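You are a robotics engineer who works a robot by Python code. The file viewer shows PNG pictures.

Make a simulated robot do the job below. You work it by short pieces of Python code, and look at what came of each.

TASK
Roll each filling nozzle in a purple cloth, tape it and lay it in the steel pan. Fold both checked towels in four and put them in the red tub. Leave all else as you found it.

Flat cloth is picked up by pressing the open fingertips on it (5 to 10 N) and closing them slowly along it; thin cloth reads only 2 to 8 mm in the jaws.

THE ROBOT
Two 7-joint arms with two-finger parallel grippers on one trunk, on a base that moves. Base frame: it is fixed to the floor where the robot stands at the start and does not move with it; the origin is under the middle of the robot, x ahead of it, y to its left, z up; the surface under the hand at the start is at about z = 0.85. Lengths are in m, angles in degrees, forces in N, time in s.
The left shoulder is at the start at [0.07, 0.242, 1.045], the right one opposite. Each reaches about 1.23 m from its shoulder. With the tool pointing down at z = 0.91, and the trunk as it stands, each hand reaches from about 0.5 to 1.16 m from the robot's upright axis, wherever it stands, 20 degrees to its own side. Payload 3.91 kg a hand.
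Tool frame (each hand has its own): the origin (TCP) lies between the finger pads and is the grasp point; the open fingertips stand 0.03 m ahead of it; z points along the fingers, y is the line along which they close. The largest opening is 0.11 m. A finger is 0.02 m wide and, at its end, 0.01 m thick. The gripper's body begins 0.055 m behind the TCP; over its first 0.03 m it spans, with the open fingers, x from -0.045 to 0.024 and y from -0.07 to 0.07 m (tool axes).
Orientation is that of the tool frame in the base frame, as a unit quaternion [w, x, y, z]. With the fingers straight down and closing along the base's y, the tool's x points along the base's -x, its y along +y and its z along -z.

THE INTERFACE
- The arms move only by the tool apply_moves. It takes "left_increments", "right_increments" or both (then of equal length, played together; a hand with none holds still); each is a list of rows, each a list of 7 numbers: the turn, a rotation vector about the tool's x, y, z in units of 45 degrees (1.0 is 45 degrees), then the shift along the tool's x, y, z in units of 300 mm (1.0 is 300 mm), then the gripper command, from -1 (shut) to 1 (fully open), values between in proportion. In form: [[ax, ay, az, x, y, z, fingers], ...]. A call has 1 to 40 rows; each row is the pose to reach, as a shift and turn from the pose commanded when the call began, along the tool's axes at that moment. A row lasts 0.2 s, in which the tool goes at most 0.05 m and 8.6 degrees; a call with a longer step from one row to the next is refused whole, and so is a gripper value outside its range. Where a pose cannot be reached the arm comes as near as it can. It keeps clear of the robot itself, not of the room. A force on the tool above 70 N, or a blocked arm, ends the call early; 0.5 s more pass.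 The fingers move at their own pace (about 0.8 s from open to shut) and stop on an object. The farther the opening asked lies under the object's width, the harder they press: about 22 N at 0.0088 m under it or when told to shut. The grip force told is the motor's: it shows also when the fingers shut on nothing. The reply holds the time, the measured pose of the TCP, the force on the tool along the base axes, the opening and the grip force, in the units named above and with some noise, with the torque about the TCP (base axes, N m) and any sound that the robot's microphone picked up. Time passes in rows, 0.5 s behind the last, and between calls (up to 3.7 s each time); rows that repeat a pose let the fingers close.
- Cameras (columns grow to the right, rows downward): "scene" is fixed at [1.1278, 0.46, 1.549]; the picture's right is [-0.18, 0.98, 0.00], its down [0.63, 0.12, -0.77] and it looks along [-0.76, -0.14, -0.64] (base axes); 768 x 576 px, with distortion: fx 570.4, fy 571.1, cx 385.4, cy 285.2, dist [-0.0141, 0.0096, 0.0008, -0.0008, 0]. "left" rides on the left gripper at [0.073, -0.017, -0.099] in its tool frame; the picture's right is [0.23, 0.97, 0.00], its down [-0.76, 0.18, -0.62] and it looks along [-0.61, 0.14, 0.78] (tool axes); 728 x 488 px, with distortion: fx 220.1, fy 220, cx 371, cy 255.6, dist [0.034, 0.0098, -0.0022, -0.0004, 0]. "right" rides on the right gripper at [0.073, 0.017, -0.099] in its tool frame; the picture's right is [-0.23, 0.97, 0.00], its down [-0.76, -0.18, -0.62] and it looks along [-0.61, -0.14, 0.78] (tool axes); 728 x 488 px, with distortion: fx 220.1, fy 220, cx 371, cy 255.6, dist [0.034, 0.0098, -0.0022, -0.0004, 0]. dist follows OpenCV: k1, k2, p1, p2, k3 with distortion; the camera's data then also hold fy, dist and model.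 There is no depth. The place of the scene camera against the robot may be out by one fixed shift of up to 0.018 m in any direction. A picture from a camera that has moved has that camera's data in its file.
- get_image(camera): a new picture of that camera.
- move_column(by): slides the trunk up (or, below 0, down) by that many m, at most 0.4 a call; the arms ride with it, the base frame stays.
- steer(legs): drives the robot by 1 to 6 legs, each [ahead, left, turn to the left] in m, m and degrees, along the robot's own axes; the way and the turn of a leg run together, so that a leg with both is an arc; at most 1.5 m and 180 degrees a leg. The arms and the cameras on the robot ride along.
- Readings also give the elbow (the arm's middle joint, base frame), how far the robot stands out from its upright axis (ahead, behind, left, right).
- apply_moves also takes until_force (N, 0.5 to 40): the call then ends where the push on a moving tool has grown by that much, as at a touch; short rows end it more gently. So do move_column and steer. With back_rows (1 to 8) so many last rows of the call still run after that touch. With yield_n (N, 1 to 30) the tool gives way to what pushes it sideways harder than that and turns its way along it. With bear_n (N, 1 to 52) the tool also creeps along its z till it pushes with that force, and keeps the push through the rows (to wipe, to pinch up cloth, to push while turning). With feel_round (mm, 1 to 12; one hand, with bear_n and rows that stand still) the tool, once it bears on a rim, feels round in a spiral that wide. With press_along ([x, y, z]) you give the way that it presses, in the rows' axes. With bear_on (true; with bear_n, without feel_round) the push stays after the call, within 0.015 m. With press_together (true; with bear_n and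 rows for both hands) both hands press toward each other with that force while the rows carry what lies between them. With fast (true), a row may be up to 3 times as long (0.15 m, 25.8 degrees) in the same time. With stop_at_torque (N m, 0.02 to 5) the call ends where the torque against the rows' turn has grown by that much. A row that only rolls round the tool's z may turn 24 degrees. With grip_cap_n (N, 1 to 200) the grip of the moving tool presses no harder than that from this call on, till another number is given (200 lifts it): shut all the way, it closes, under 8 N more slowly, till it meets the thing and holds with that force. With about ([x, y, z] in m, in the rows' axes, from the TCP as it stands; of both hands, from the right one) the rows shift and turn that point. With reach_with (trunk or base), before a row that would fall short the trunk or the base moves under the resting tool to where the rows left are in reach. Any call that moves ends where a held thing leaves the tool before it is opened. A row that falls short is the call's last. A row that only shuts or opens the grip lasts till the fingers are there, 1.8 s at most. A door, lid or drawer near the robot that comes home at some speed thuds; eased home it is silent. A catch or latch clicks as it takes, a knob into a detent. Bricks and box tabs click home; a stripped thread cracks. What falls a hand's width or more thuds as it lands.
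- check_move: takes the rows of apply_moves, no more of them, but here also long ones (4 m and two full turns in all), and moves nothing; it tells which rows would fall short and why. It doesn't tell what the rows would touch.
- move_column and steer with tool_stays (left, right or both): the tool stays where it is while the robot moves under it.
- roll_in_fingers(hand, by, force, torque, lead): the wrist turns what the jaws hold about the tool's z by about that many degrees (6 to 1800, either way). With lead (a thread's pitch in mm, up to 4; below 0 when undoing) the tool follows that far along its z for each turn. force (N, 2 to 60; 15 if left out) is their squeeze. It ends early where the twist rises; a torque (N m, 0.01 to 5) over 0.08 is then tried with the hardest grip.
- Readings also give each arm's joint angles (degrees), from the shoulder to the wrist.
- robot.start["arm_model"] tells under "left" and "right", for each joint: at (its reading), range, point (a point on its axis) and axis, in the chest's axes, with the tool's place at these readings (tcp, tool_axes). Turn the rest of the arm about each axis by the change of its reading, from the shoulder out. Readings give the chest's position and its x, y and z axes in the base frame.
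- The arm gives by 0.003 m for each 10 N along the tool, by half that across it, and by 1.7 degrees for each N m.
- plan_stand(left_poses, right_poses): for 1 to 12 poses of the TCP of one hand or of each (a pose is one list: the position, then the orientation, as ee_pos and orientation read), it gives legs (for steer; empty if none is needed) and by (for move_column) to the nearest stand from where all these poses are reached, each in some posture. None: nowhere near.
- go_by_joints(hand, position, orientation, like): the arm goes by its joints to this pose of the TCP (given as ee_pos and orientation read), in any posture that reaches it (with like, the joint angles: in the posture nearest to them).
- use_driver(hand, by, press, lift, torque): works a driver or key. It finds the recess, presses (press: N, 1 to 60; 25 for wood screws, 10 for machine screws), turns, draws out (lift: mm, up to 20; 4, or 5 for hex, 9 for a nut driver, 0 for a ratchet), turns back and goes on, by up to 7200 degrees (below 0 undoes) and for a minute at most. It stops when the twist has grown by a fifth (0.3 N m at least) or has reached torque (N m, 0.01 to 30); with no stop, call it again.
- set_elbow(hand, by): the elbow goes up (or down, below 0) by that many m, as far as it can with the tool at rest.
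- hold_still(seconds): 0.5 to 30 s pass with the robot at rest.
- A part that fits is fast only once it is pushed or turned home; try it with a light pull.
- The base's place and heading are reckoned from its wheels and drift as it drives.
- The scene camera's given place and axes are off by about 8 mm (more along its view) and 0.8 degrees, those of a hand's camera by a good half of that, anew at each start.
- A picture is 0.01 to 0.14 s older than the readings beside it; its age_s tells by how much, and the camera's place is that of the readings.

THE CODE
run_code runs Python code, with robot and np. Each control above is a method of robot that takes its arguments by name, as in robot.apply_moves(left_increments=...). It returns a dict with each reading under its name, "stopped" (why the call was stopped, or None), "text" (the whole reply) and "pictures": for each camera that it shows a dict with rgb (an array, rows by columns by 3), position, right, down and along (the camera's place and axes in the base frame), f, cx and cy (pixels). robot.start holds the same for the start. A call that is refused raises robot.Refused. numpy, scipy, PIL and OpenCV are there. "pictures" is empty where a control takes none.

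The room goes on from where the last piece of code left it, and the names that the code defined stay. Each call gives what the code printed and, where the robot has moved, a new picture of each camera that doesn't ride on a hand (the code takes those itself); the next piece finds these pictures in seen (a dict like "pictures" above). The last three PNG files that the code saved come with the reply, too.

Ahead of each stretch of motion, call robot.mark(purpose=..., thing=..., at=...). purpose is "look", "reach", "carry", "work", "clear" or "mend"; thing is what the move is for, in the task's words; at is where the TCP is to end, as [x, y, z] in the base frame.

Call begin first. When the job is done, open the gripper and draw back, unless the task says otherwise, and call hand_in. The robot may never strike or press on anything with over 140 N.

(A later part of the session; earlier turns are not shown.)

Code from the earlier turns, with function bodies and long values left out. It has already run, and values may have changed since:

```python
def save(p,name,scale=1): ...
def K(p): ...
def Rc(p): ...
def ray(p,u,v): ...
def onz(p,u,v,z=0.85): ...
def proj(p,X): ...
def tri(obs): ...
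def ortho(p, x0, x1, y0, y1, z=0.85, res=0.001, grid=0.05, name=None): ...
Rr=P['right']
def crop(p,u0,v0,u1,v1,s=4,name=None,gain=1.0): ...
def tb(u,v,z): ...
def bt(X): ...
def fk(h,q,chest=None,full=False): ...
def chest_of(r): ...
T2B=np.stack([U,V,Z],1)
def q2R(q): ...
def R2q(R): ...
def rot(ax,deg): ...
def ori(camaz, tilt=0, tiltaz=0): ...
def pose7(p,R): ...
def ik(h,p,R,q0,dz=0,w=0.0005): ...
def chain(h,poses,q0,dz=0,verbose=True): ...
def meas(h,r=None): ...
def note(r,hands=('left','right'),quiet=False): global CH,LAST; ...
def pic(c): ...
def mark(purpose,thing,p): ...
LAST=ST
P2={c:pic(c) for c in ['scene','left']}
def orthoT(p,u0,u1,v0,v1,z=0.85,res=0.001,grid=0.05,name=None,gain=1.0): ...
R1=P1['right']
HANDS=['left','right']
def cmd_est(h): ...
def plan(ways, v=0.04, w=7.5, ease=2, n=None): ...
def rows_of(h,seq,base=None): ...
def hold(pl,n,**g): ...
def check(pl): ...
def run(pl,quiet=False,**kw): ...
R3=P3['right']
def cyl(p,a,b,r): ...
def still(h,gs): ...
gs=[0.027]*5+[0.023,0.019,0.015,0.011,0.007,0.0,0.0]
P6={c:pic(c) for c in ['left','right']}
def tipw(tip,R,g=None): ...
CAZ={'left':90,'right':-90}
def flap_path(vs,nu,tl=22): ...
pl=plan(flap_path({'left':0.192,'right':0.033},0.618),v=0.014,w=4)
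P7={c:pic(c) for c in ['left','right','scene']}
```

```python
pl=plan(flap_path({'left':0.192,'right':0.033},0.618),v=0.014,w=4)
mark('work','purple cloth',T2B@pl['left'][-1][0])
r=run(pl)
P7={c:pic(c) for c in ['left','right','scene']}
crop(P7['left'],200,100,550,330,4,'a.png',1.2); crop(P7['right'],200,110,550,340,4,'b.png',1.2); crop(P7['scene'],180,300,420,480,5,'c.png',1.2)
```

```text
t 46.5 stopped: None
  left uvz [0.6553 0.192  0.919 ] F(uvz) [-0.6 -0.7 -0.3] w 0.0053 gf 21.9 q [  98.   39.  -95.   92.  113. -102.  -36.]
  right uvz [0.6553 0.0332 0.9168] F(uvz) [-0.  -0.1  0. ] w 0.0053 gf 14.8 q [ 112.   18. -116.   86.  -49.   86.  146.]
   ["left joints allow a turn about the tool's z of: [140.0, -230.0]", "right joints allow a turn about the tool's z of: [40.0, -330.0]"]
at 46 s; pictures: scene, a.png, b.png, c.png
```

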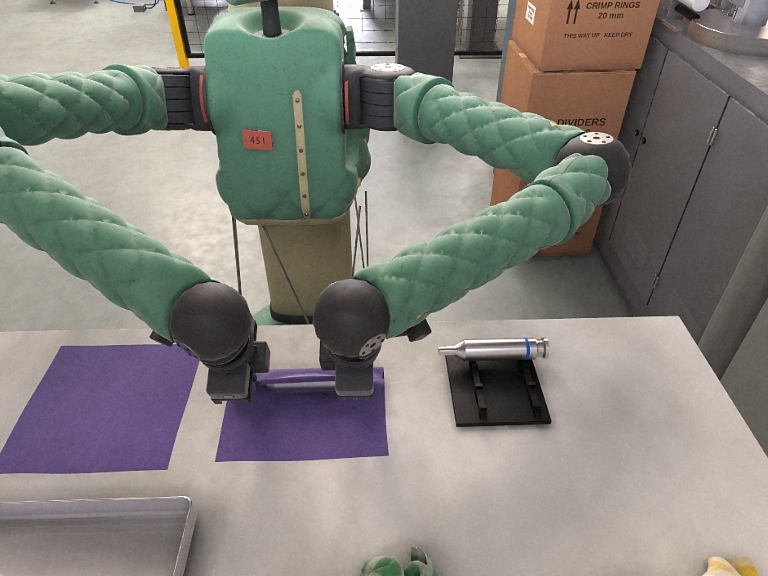

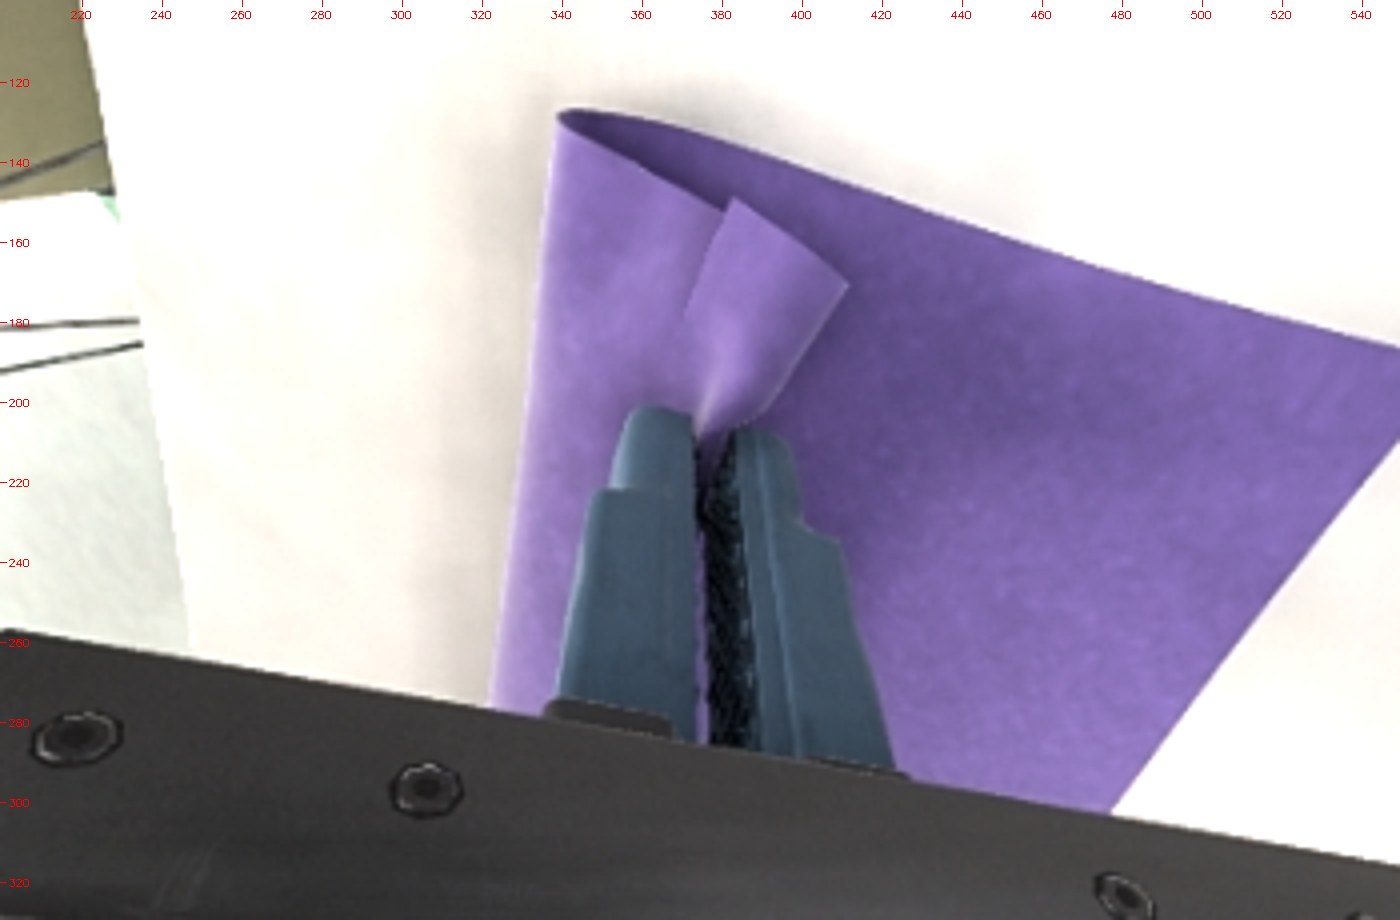

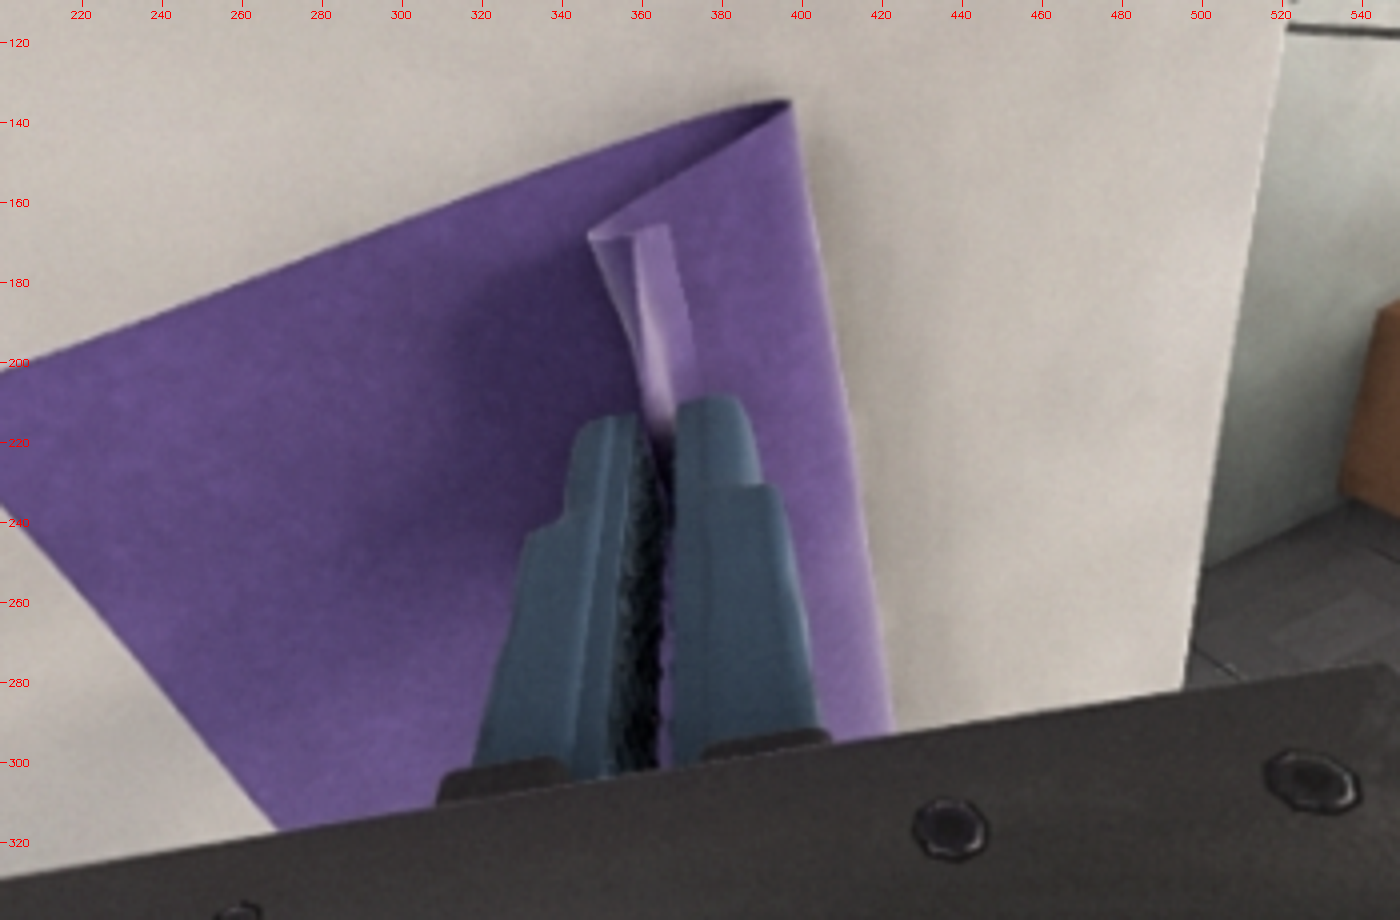

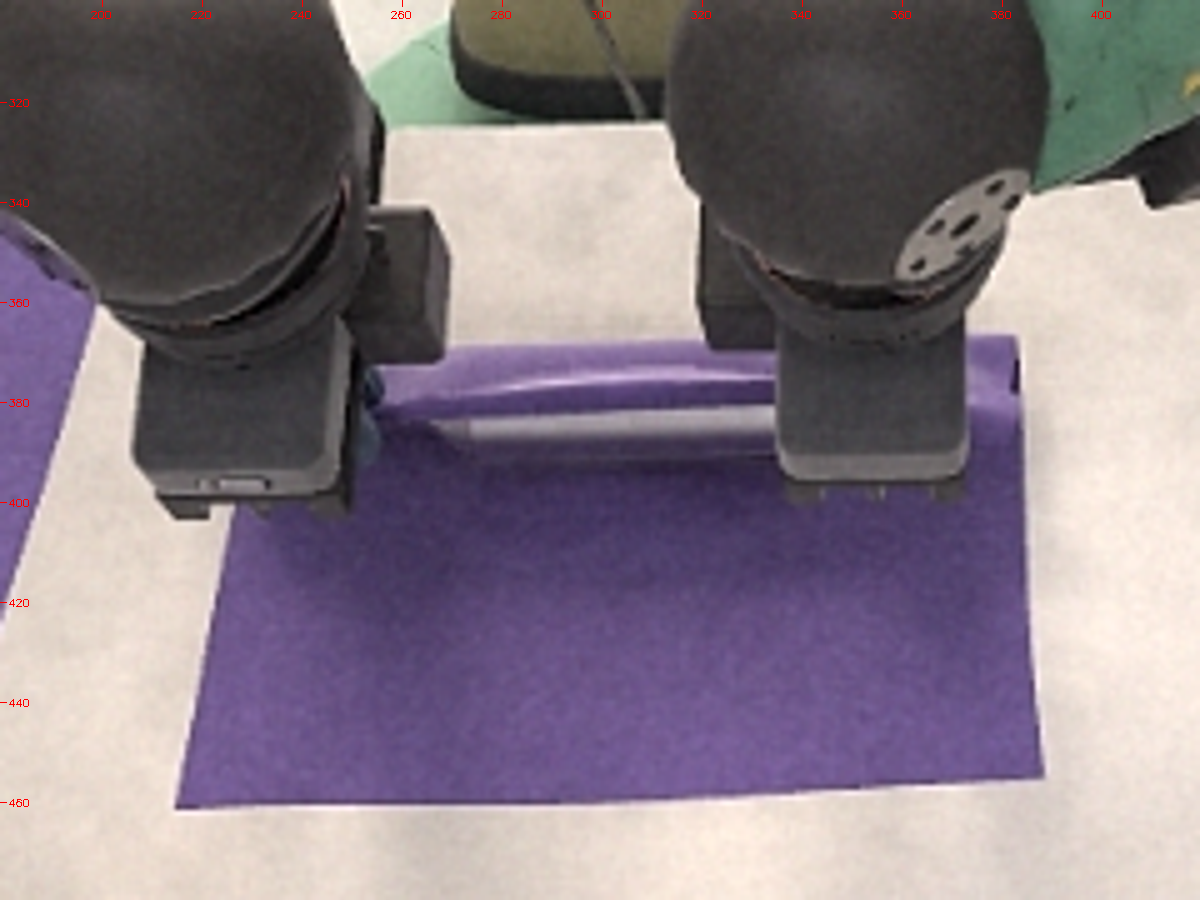

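```python
vs={'left':0.192,'right':0.033}
pl=plan({h:[tipw([0.653,vs[h],0.885],ori(CAZ[h],22,180),0)] for h in HANDS},v=0.006,ease=0)
run(pl,quiet=True)
RT=65
Rroll=ori(0,RT,0); zr=bt(Rroll[:,2]); xr=bt(Rroll[:,0])
def roll_tcp(cu,cz,rad,zc,v,gap=0.0):
    # TCP so that the fingers' underside lies on a roll (centre cu,cz; radius rad) at tool z = zc
    return np.array([cu,v,cz])+xr*(rad+gap+0.01)-zr*zc
hov=roll_tcp(0.626,0.8685,0.0205,0.022,0.125,0.012)
print(hov)
pl=plan({'left':[tipw([0.664,0.192,0.883],ori(90,22,180),0.028),tipw([0.685,0.195,0.89],ori(90,22,180),0.035),([0.69,0.21,0.97],ori(85,10,180),0.045),([0.64,0.2,0.99],ori(40,25,0),0.06),(hov+[-0.005,0.01,0.03],Rroll,0.066),(hov,Rroll,0.066)]},v=[0.006,0.012,0.04,0.04,0.04,0.02])
check(pl)
mark('reach','purple cloth',T2B@hov)
r=run(pl)
P8={c:pic(c) for c in ['left','right','scene']}
save(P8['left'],'a.png',2); save(P8['right'],'b.png',2); crop(P8['scene'],180,300,420,480,5,'c.png',1.2)
```

```text
["left joints allow a turn about the tool's z of: [140.0, -230.0]", "right joints allow a turn about the tool's z of: [40.0, -330.0]"]
[0.624  0.125  0.9163]
24 rows; every row is in reach
t 52.7 stopped: None
  left uvz [0.625  0.1253 0.9163] F(uvz) [ 2.2  2.1 -0.5] w 0.0655 gf 0.1 q [ 101.   44. -108.  129.   23.  -80.  -80.]
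   ["left joints allow a turn about the tool's z of: [120.0, -340.0]"]
at 53 s; pictures: scene, a.png, b.png, c.png
```

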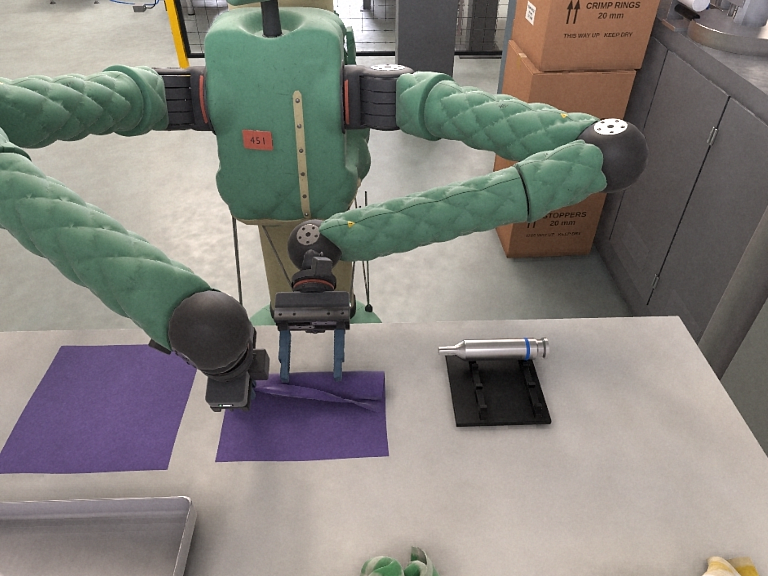

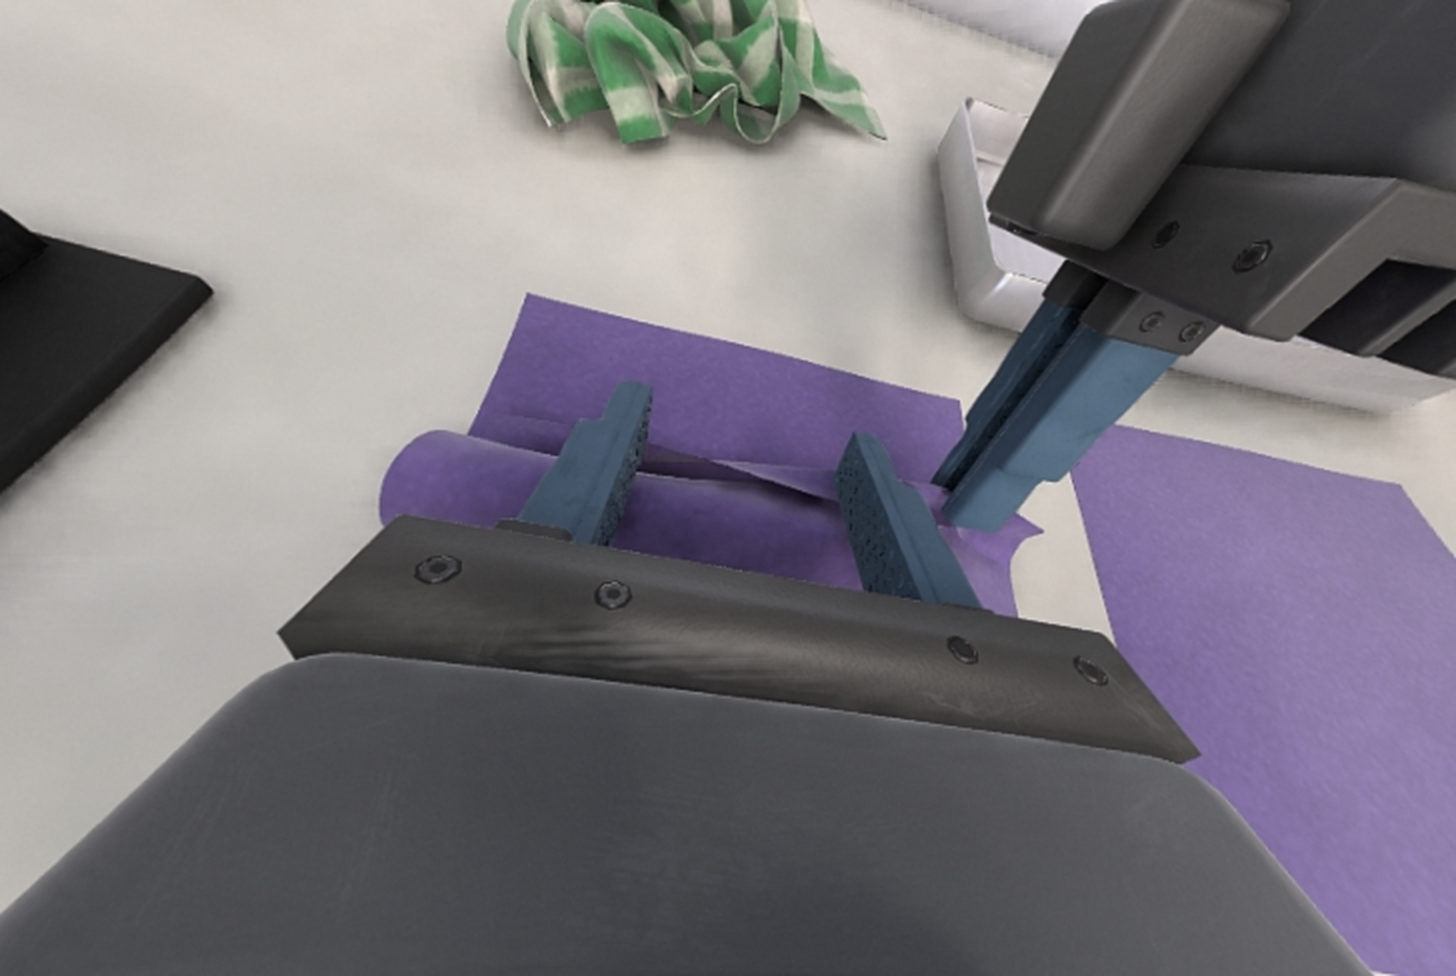

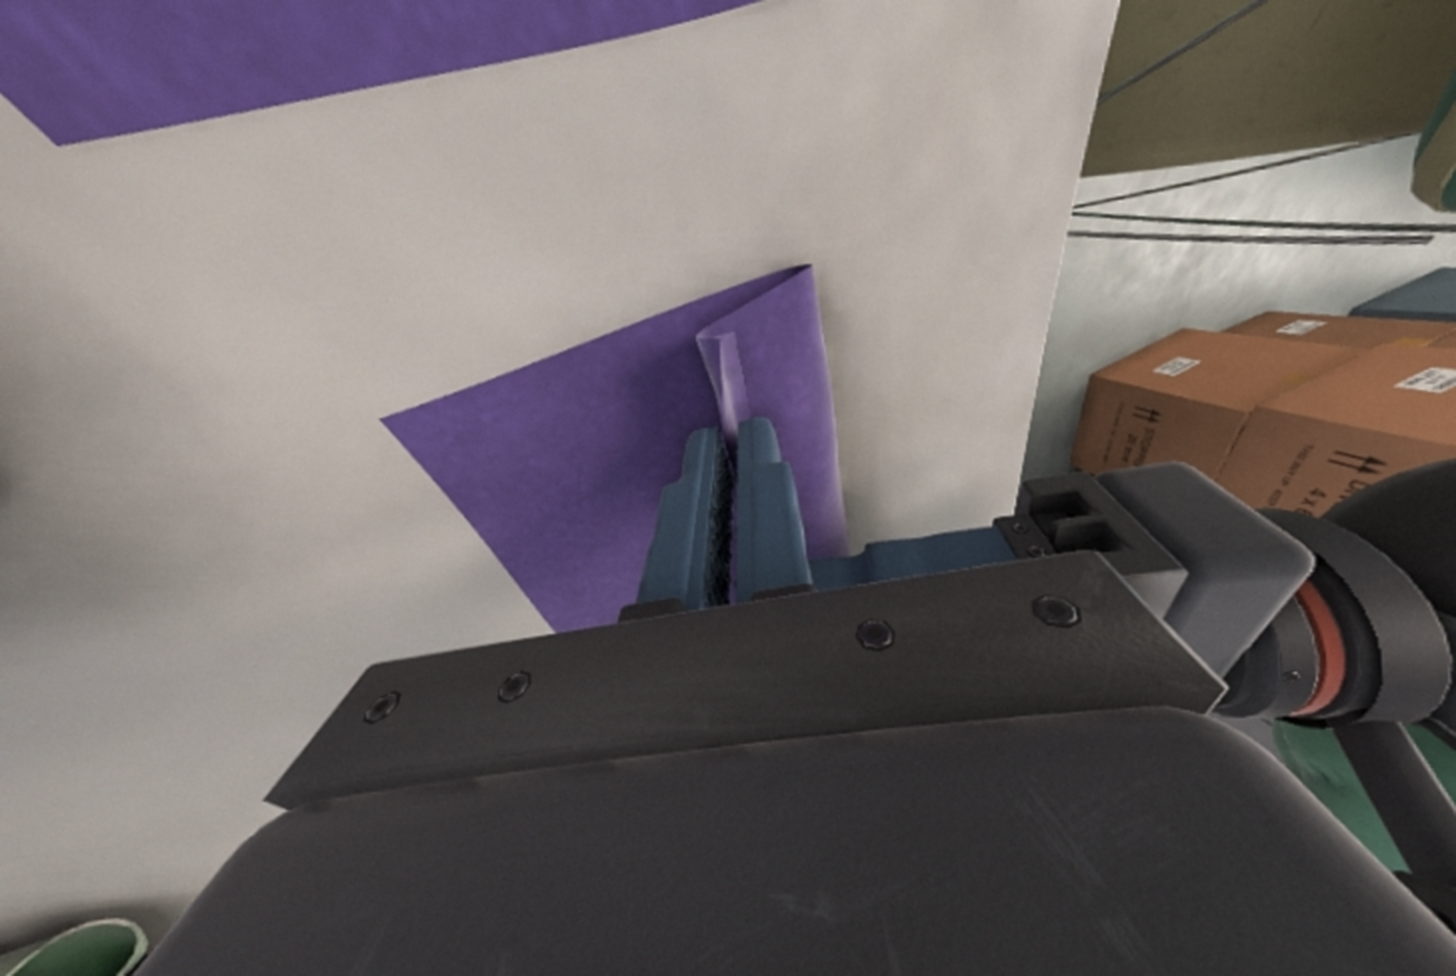

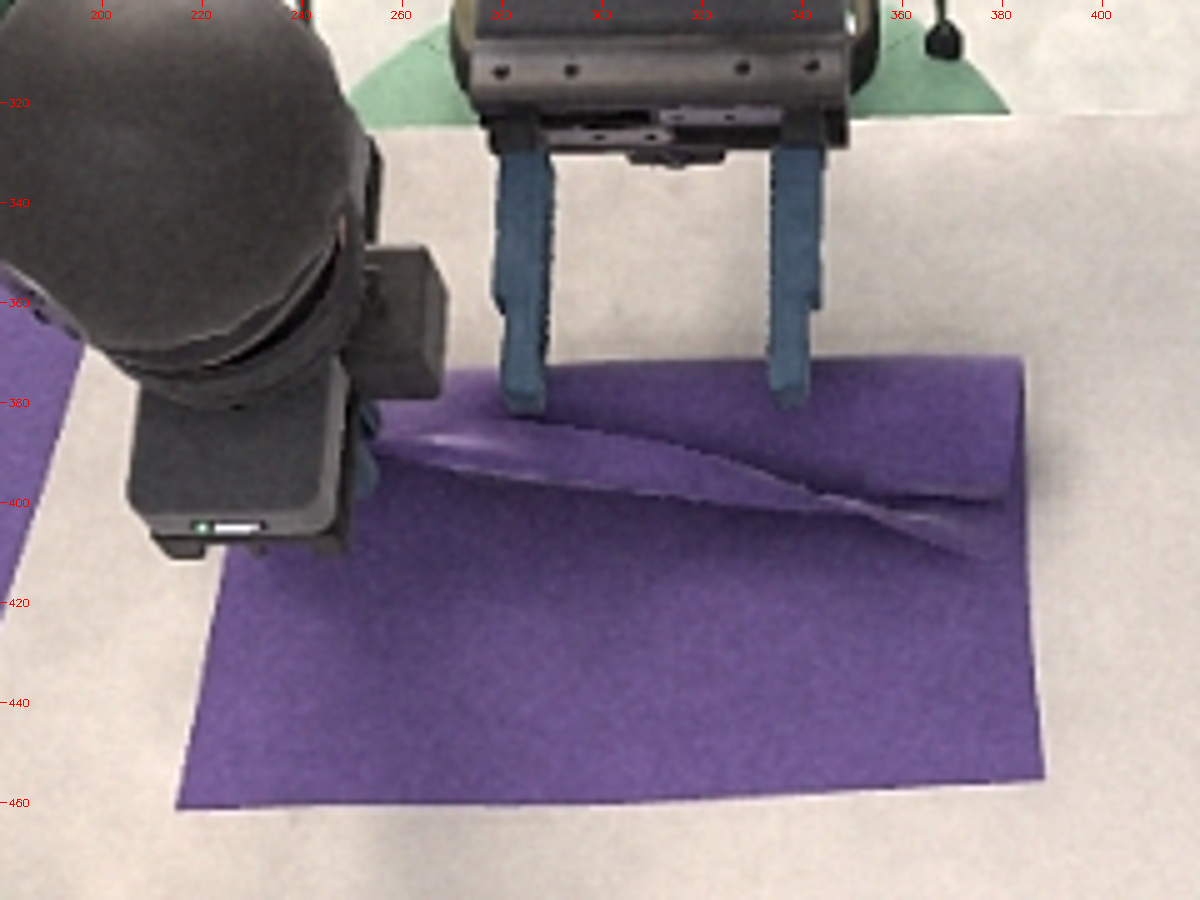

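```python
def onplane(p,u,v,n,X0):
    d=bt(ray(p,u,v)); o=bt(p['position']); n=np.array(n,float); return o+d*((np.array(X0)-o)@n)/(d@n)
def ont(p,u,v,z=0.85): return bt(onz(p,u,v,z))
print('base',ont(Rr,125,192,0.848),ont(Rr,208,249,0.848),ont(Rr,177,274,0.848),ont(Rr,92,242,0.86))
foot=ont(Rr,134,208,0.86); print('post foot',foot, ont(Rr,124,201,0.86))
d=bt(ray(Rr,108,219)); o=bt(Rr['position']); s=((foot-o)[:2]@d[:2])/(d[:2]@d[:2]); top=o+s*d; print('post top',top)
for z in (0.96,0.98,1.0):
    print(z,[ont(Rr,u,v,z) for u,v in [(108,219),(68,255),(58,215),(12,259)]])
for u,v in [(108,219),(58,215),(93,216)]: print(onplane(Rr,u,v,[0.14,-1,0],top))
print('board',ont(Rr,0,277,0.848),ont(Rr,150,338,0.848),ont(R3,612,346,0.848),ont(R3,727,322,0.848))
print('board pts',[ (bt(X),e) for X,e in [tri([(Rr,60,329),(R3,679,353)]),tri([(Rr,80,334),(R3,697,346)])]])
crop(R1,0,210,240,440,5,'a.png',1.5); crop(R3,530,220,728,470,5,'b.png',1.5)
```

```text
base [ 0.633  -0.4856  0.848 ] [ 0.756  -0.4696  0.848 ] [ 0.7751 -0.5741  0.848 ] [ 0.6672 -0.6059  0.86  ]
post foot [ 0.6542 -0.4861  0.86  ] [ 0.6418 -0.4869  0.86  ]
post top [ 0.6523 -0.4861  0.8972]
0.96 [array([ 0.6544, -0.3977,  0.96  ]), array([ 0.6662, -0.4857,  0.96  ]), array([ 0.6338, -0.4335,  0.96  ]), array([ 0.6475, -0.5397,  0.96  ])]
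0.98 [array([ 0.655 , -0.3695,  0.98  ]), array([ 0.6658, -0.4493,  0.98  ]), array([ 0.6364, -0.402 ,  0.98  ]), array([ 0.6488, -0.4983,  0.98  ])]
1.0 [array([ 0.6557, -0.3414,  1.    ]), array([ 0.6653, -0.413 ,  1.    ]), array([ 0.6389, -0.3705,  1.    ]), array([ 0.6501, -0.4569,  1.    ])]
[ 0.6523 -0.4861  0.8972]
[ 0.6292 -0.4893  0.9246]
[ 0.6429 -0.4874  0.9041]
board [ 0.6548 -0.8399  0.848 ] [ 0.8992 -0.833   0.848 ] [ 0.6828 -0.8281  0.848 ] [ 0.86  -0.84   0.848]
board pts [(array([ 0.7888, -0.9682,  0.8423]), [0.0005, 0.0005]), (array([ 0.8251, -0.9806,  0.8323]), [0.0014, 0.0014])]
at 53 s; pictures: a.png, b.png
```

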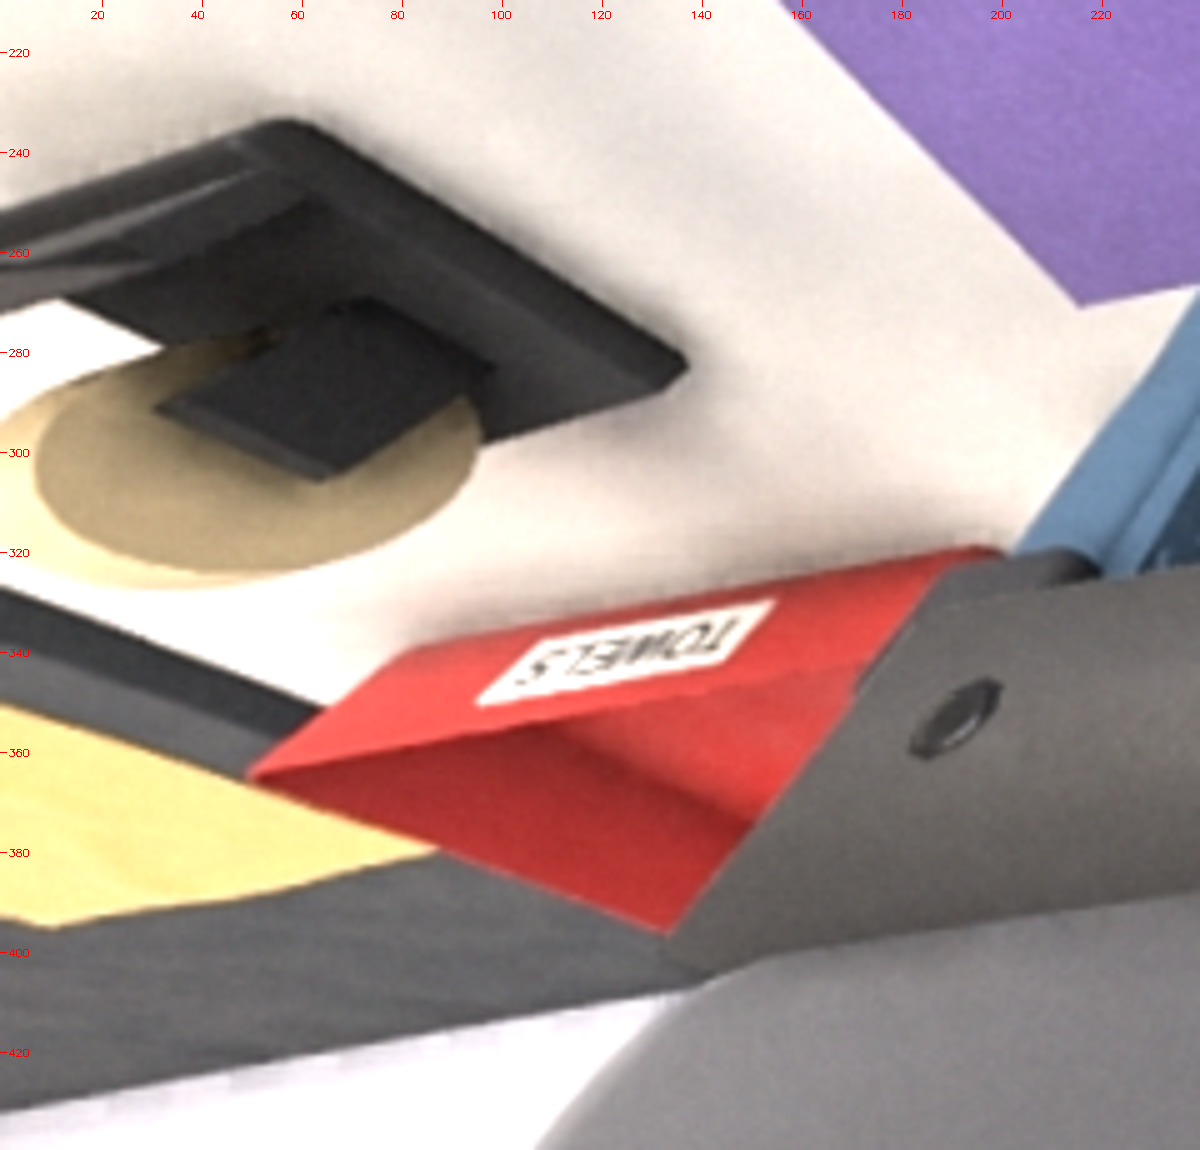

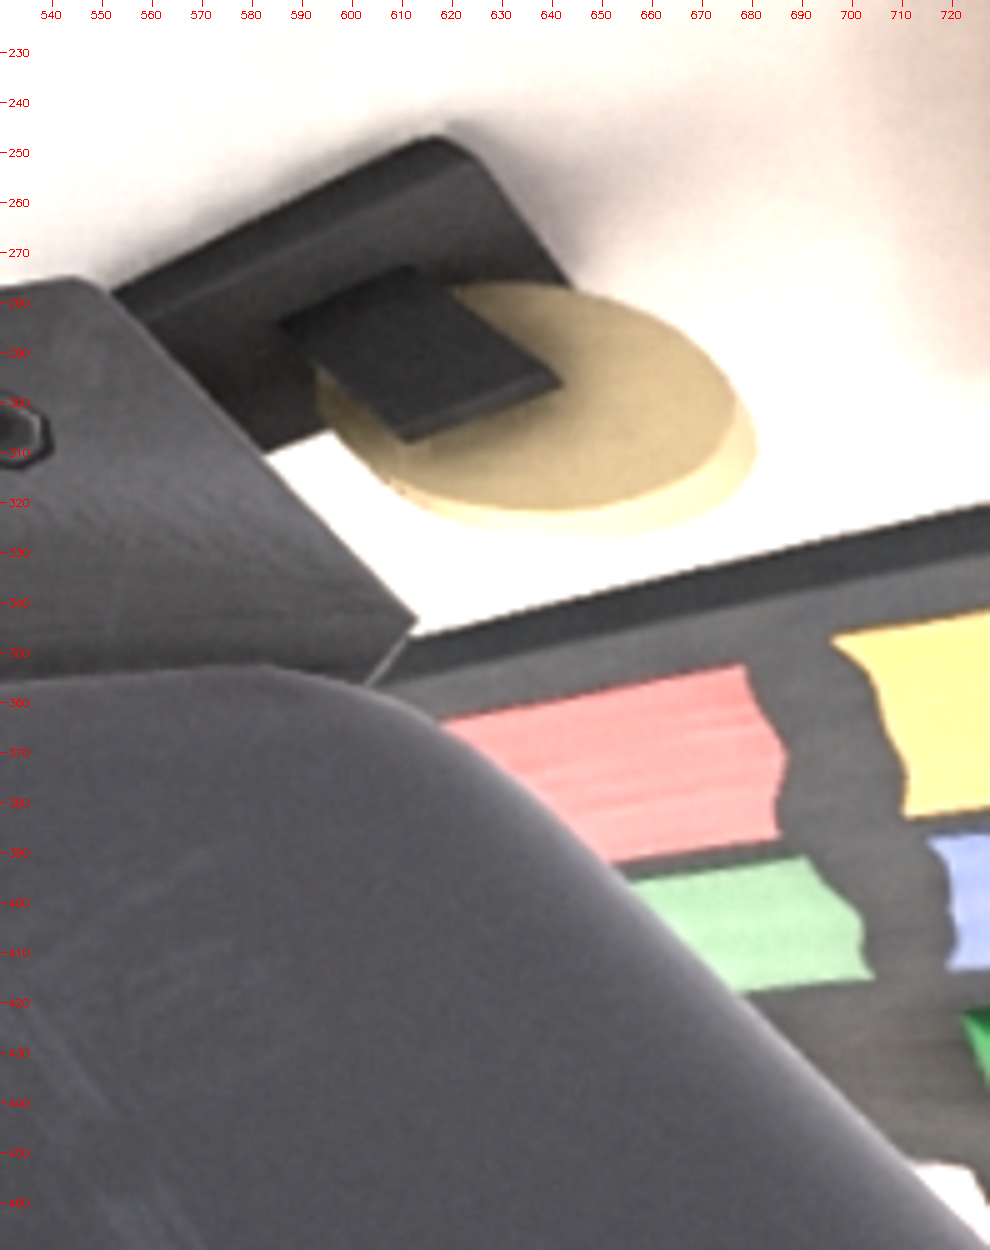

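```python
Rt0=ori(-90,40,0)
pl=plan({'right':[tipw([0.664,0.033,0.883],ori(-90,22,180),0.028),tipw([0.685,0.03,0.888],ori(-90,22,180),0.035),([0.69,0.0,0.98],ori(-90,12,180),0.035),([0.6,-0.25,1.07],ori(-90,15,0),0.035),([0.51,-0.52,1.07],Rt0,0.035)]},v=[0.006,0.012,0.04,0.045,0.045])
check(pl)
mark('reach','tape',tb(0.51,-0.52,1.07))
r=run(pl)
P9={c:pic(c) for c in ['left','right','scene']}
save(P9['left'],'a.png',2); save(P9['right'],'b.png',2); crop(P9['scene'],180,300,420,480,5,'c.png',1.2)
```

```text
21 rows; every row is in reach
t 58.1 stopped: None
  right uvz [ 0.5114 -0.5202  1.0689] F(uvz) [-0.6 -0.2  0.1] w 0.0353 gf 0.1 q [ 138.   90. -116.  124. -101.   75.  126.]
   ["right joints allow a turn about the tool's z of: [40.0, -290.0]"]
at 58 s; pictures: scene, a.png, b.png, c.png
```

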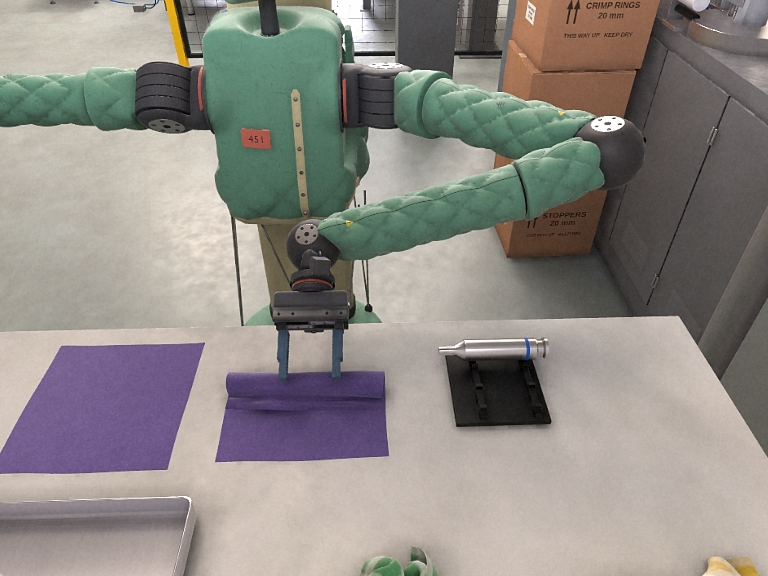

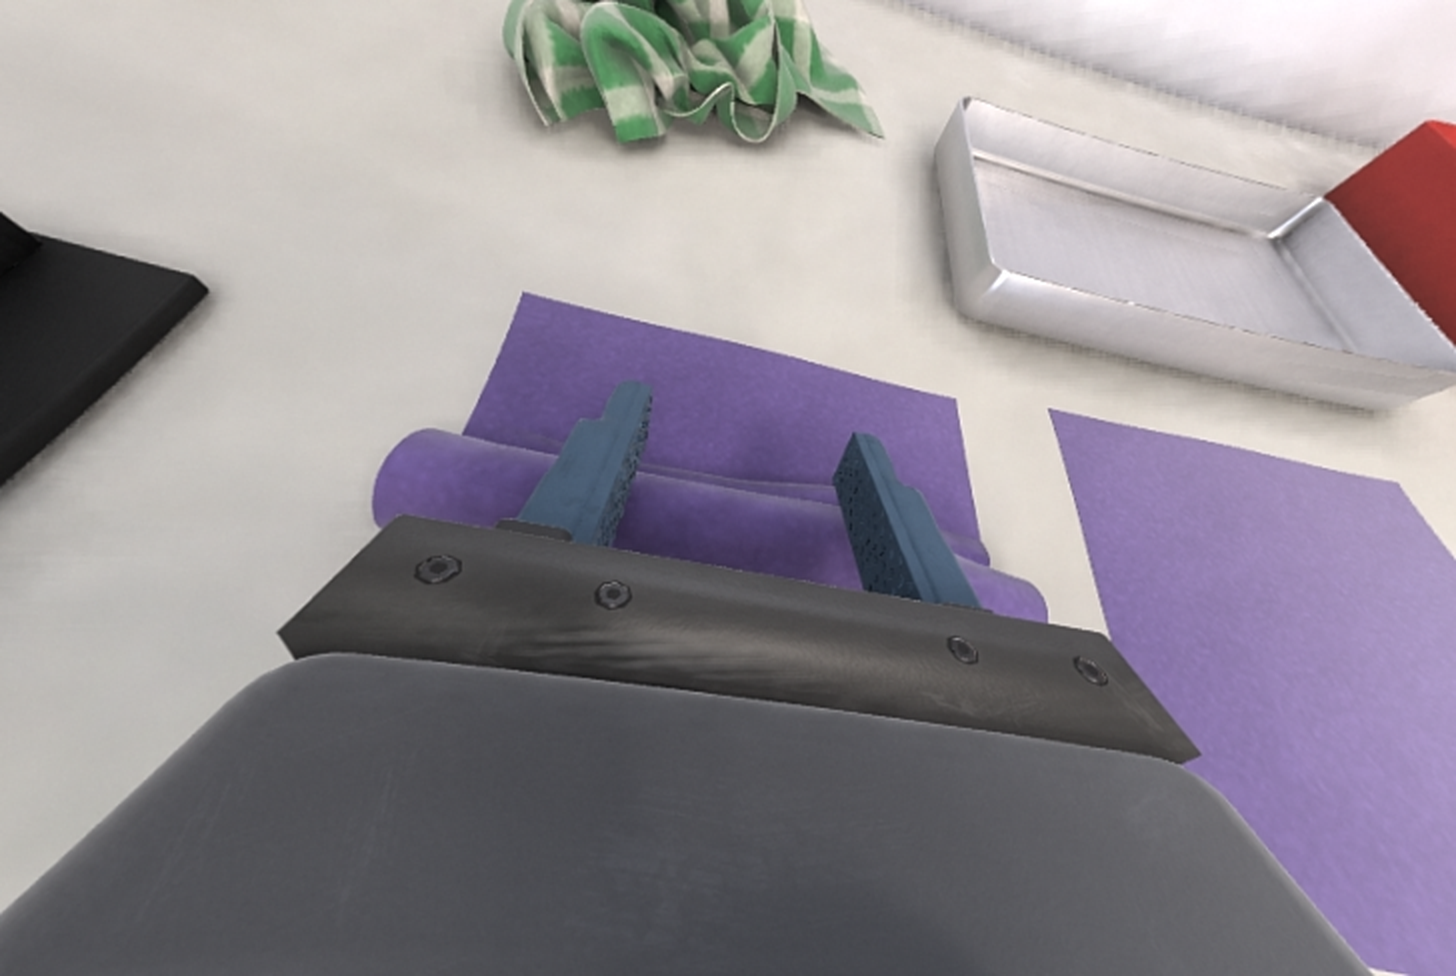

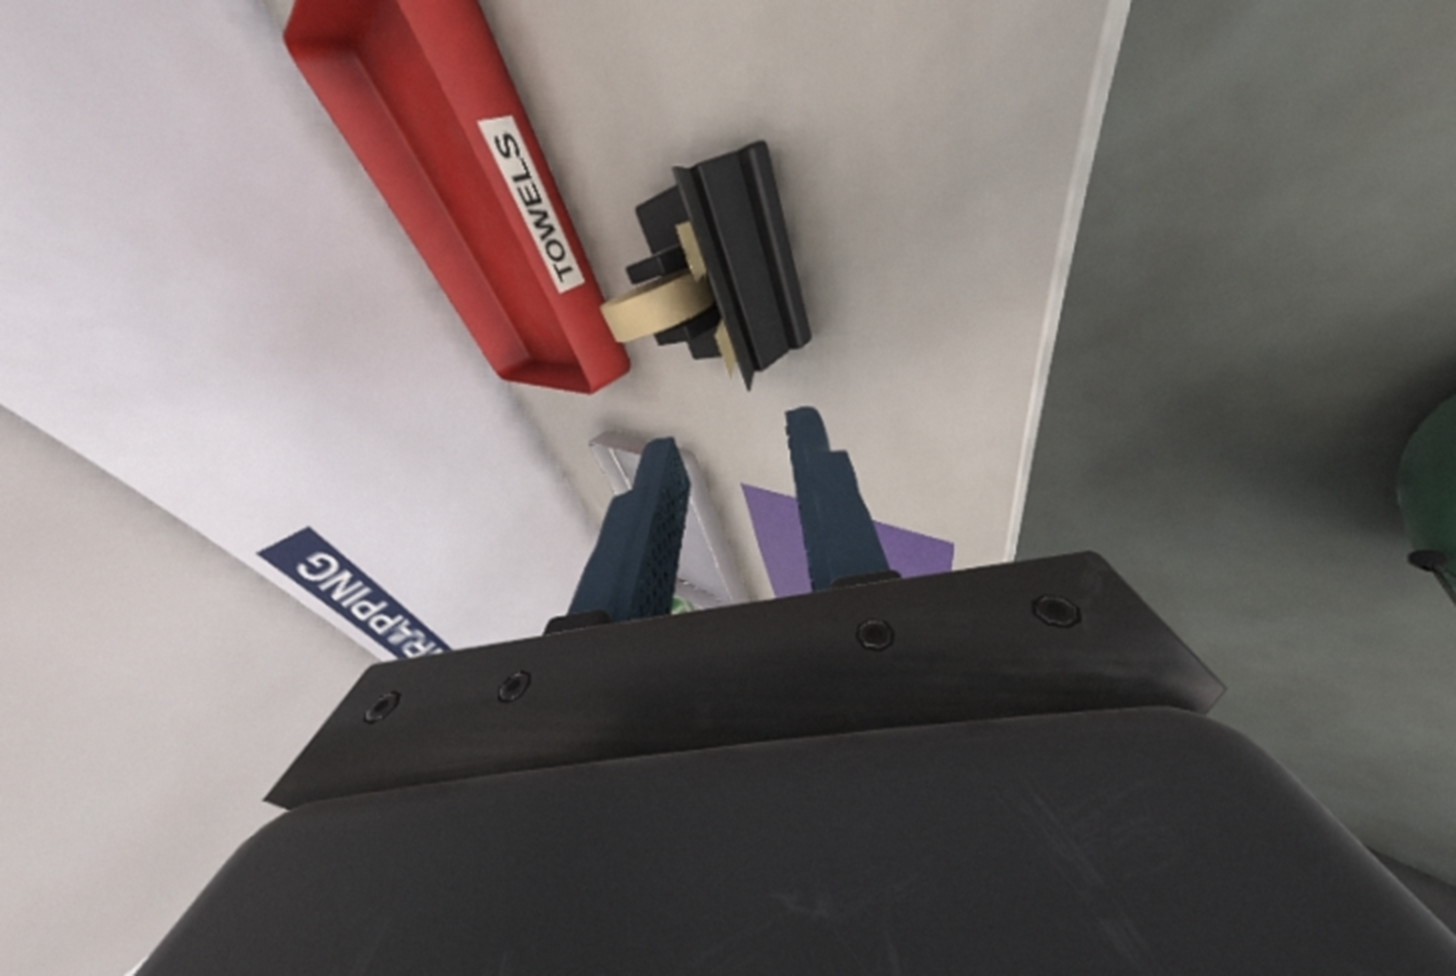

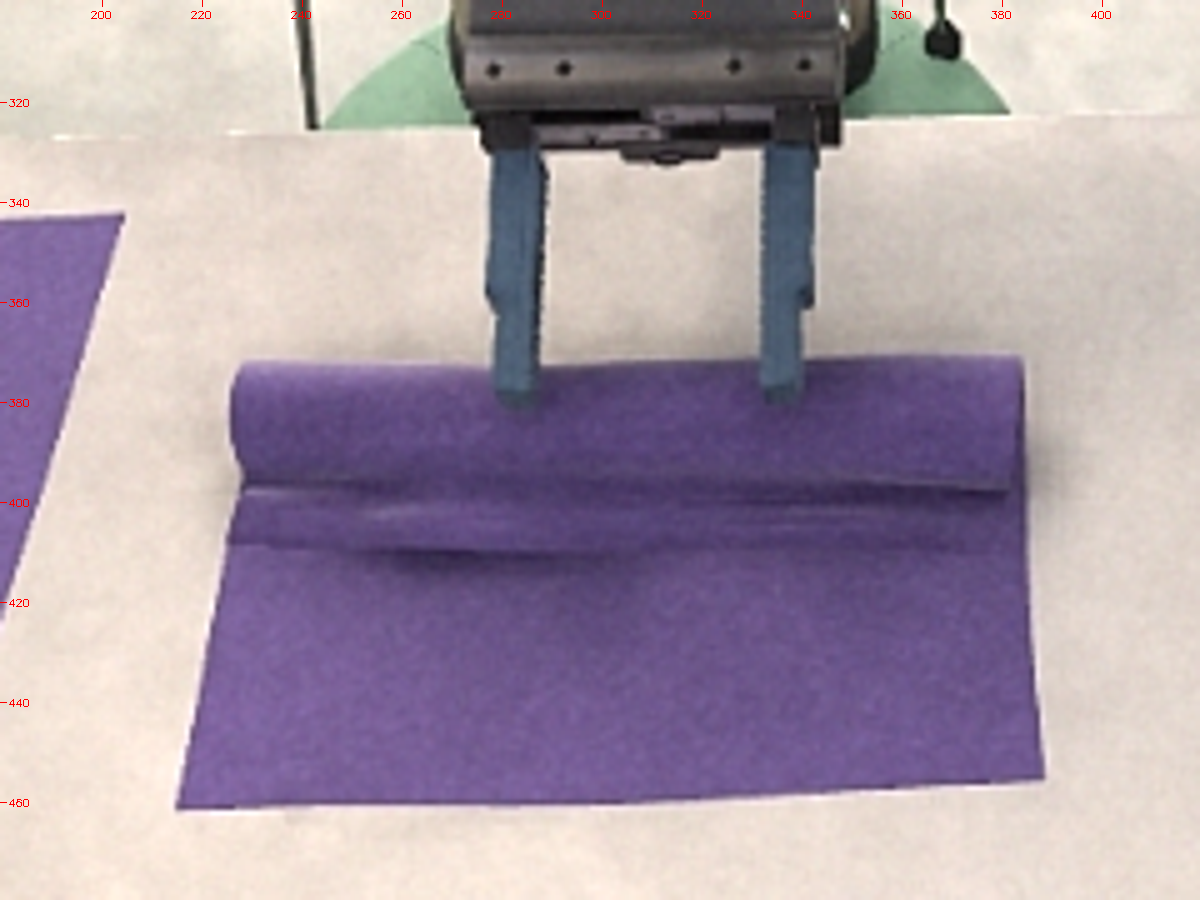

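```python
SOFF=np.array([0.012,0.006,0])
S9=P9['scene']
def roll_u(p,col,row,rad,cz):
    # centre of a roll from its upper outline in the scene picture
    d=bt(ray(p,col,row)); o=bt(p['position']); n=np.array([d[2],0,-d[0]]); n/=np.linalg.norm(n)
    if n[2]<0: n=-n
    return o[0]+(-rad-(cz-o[2])*n[2])/n[0]+SOFF[0]
print('bare',roll_u(P7['scene'],0,0,0,0)*0, roll_u(P2['scene'],505,377.3,0.0175,0.888),' roll',roll_u(S9,310,372.3,0.0195,0.8685),roll_u(S9,370,370.6,0.0195,0.8685))
def stroke(s,n,R=Rroll,g=0.066,lead=0):
    p=bt(cmd_est('left')[0]); d=np.array([1,0,0])+bt(R[:,2])
    k=np.arange(n); sp=np.minimum(1,np.minimum(k+1,n-k)/3.); tt=np.r_[np.zeros(lead),np.cumsum(sp)/sp.sum()]
    return {'left':[(p+d*s*t,R,g) for t in tt]}
mark('work','purple cloth',T2B@(hov+[0.095,0,-0.033]))
r=run({'left':still('left',[0.066]*4)},bear_n=6,press_along=[-1,0,0])
print(r['text'])
```

```text
bare -0.0 0.6657941698293899  roll 0.6322459147129942 0.6316151292593967
t 59.3 stopped: None
  left uvz [0.6219 0.1223 0.9114] F(uvz) [ 2.   2.2 -0.4] w 0.0655 gf 0.1 q [ 100.   44. -108.  129.   22.  -79.  -80.]
   ["left joints allow a turn about the tool's z of: [120.0, -340.0]"]
t: 59.3
left_ee_pos: [0.582, 0.251, 0.9114]
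left_orientation: [-0.057, 0.838, 0.093, 0.534]
left_wrist_force: [1.5, 2.6, -0.4]
left_mean force: [1.66, 2.52, -0.31]
left_ft_torque: [-0.15, 0.03, -0.27]
left_grip_width: 0.0655
left_grasp_force: 0.1
left_joint angles: [100.2, 43.7, -108.0, 128.7, 22.0, -79.4, -80.0]
left_elbow: [0.219, 0.665, 1.11]
right_ee_pos: [0.6098, -0.4005, 1.0687]
right_orientation: [-0.264, 0.731, -0.592, 0.211]
right_wrist_force: [-0.3, -0.2, 0.1]
right_mean force: [-0.36, -0.32, 0.1]
right_ft_torque: [0.02, -0.03, 0.01]
right_grip_width: 0.0353
right_grasp_force: 0.0
right_joint angles: [137.6, 90.0, -116.0, 124.5, -100.6, 75.0, 126.2]
right_elbow: [0.144, -0.758, 1.062]
left joints allow a turn about the tool's z of: [120.0, -340.0]
trunk travel left (down, up): [-0.492, 0.448]
robot x, y, heading: [-0.1221, -0.0148, 12.3]
stands out: [0.78, 0.27, 0.68, 0.87]
chest position: [-0.1176, -0.0155, 1.0469]
chest axes: [[0.9771, 0.2129, -0.0071], [-0.2128, 0.9771, 0.0024], [0.0074, -0.0008, 1.0]]
at 59 s; pictures: scene
```

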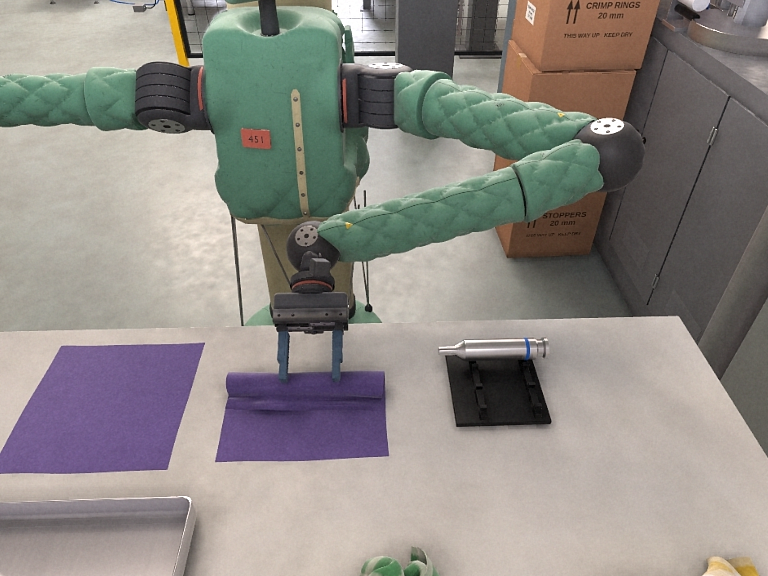

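```python
def stroke(s,n,pre=(0,0),R=Rroll,g=0.066,lead=4):
    p=bt(cmd_est('left')[0])-bt(R[:,0])*pre[0]+bt(R[:,2])*pre[1]; d=np.array([1,0,0])+bt(R[:,2])
    k=np.arange(n); sp=np.minimum(1,np.minimum(k+1,n-k)/3.); tt=np.r_[np.zeros(lead),np.cumsum(sp)/sp.sum()]
    return {'left':[(p+d*s*t,R,g) for t in tt]}
pl=stroke(0.048,18,pre=(0.004,0.002)); check(pl)
r=run(pl,bear_n=6,press_along=[-1,0,0])
P10={c:pic(c) for c in ['left','scene']}
save(P10['left'],'a.png',2); crop(P10['scene'],180,300,420,480,5,'c.png',1.2)
```

```text
22 rows; every row is in reach
t 64.1 stopped: None
  left uvz [0.7101 0.1225 0.88  ] F(uvz) [4.3 2.2 5.8] w 0.0655 gf 0.0 q [  97.   41. -108.  117.   21.  -71.  -83.]
   ["left joints allow a turn about the tool's z of: [120.0, -330.0]"]
at 64 s; pictures: scene, a.png, c.png
```

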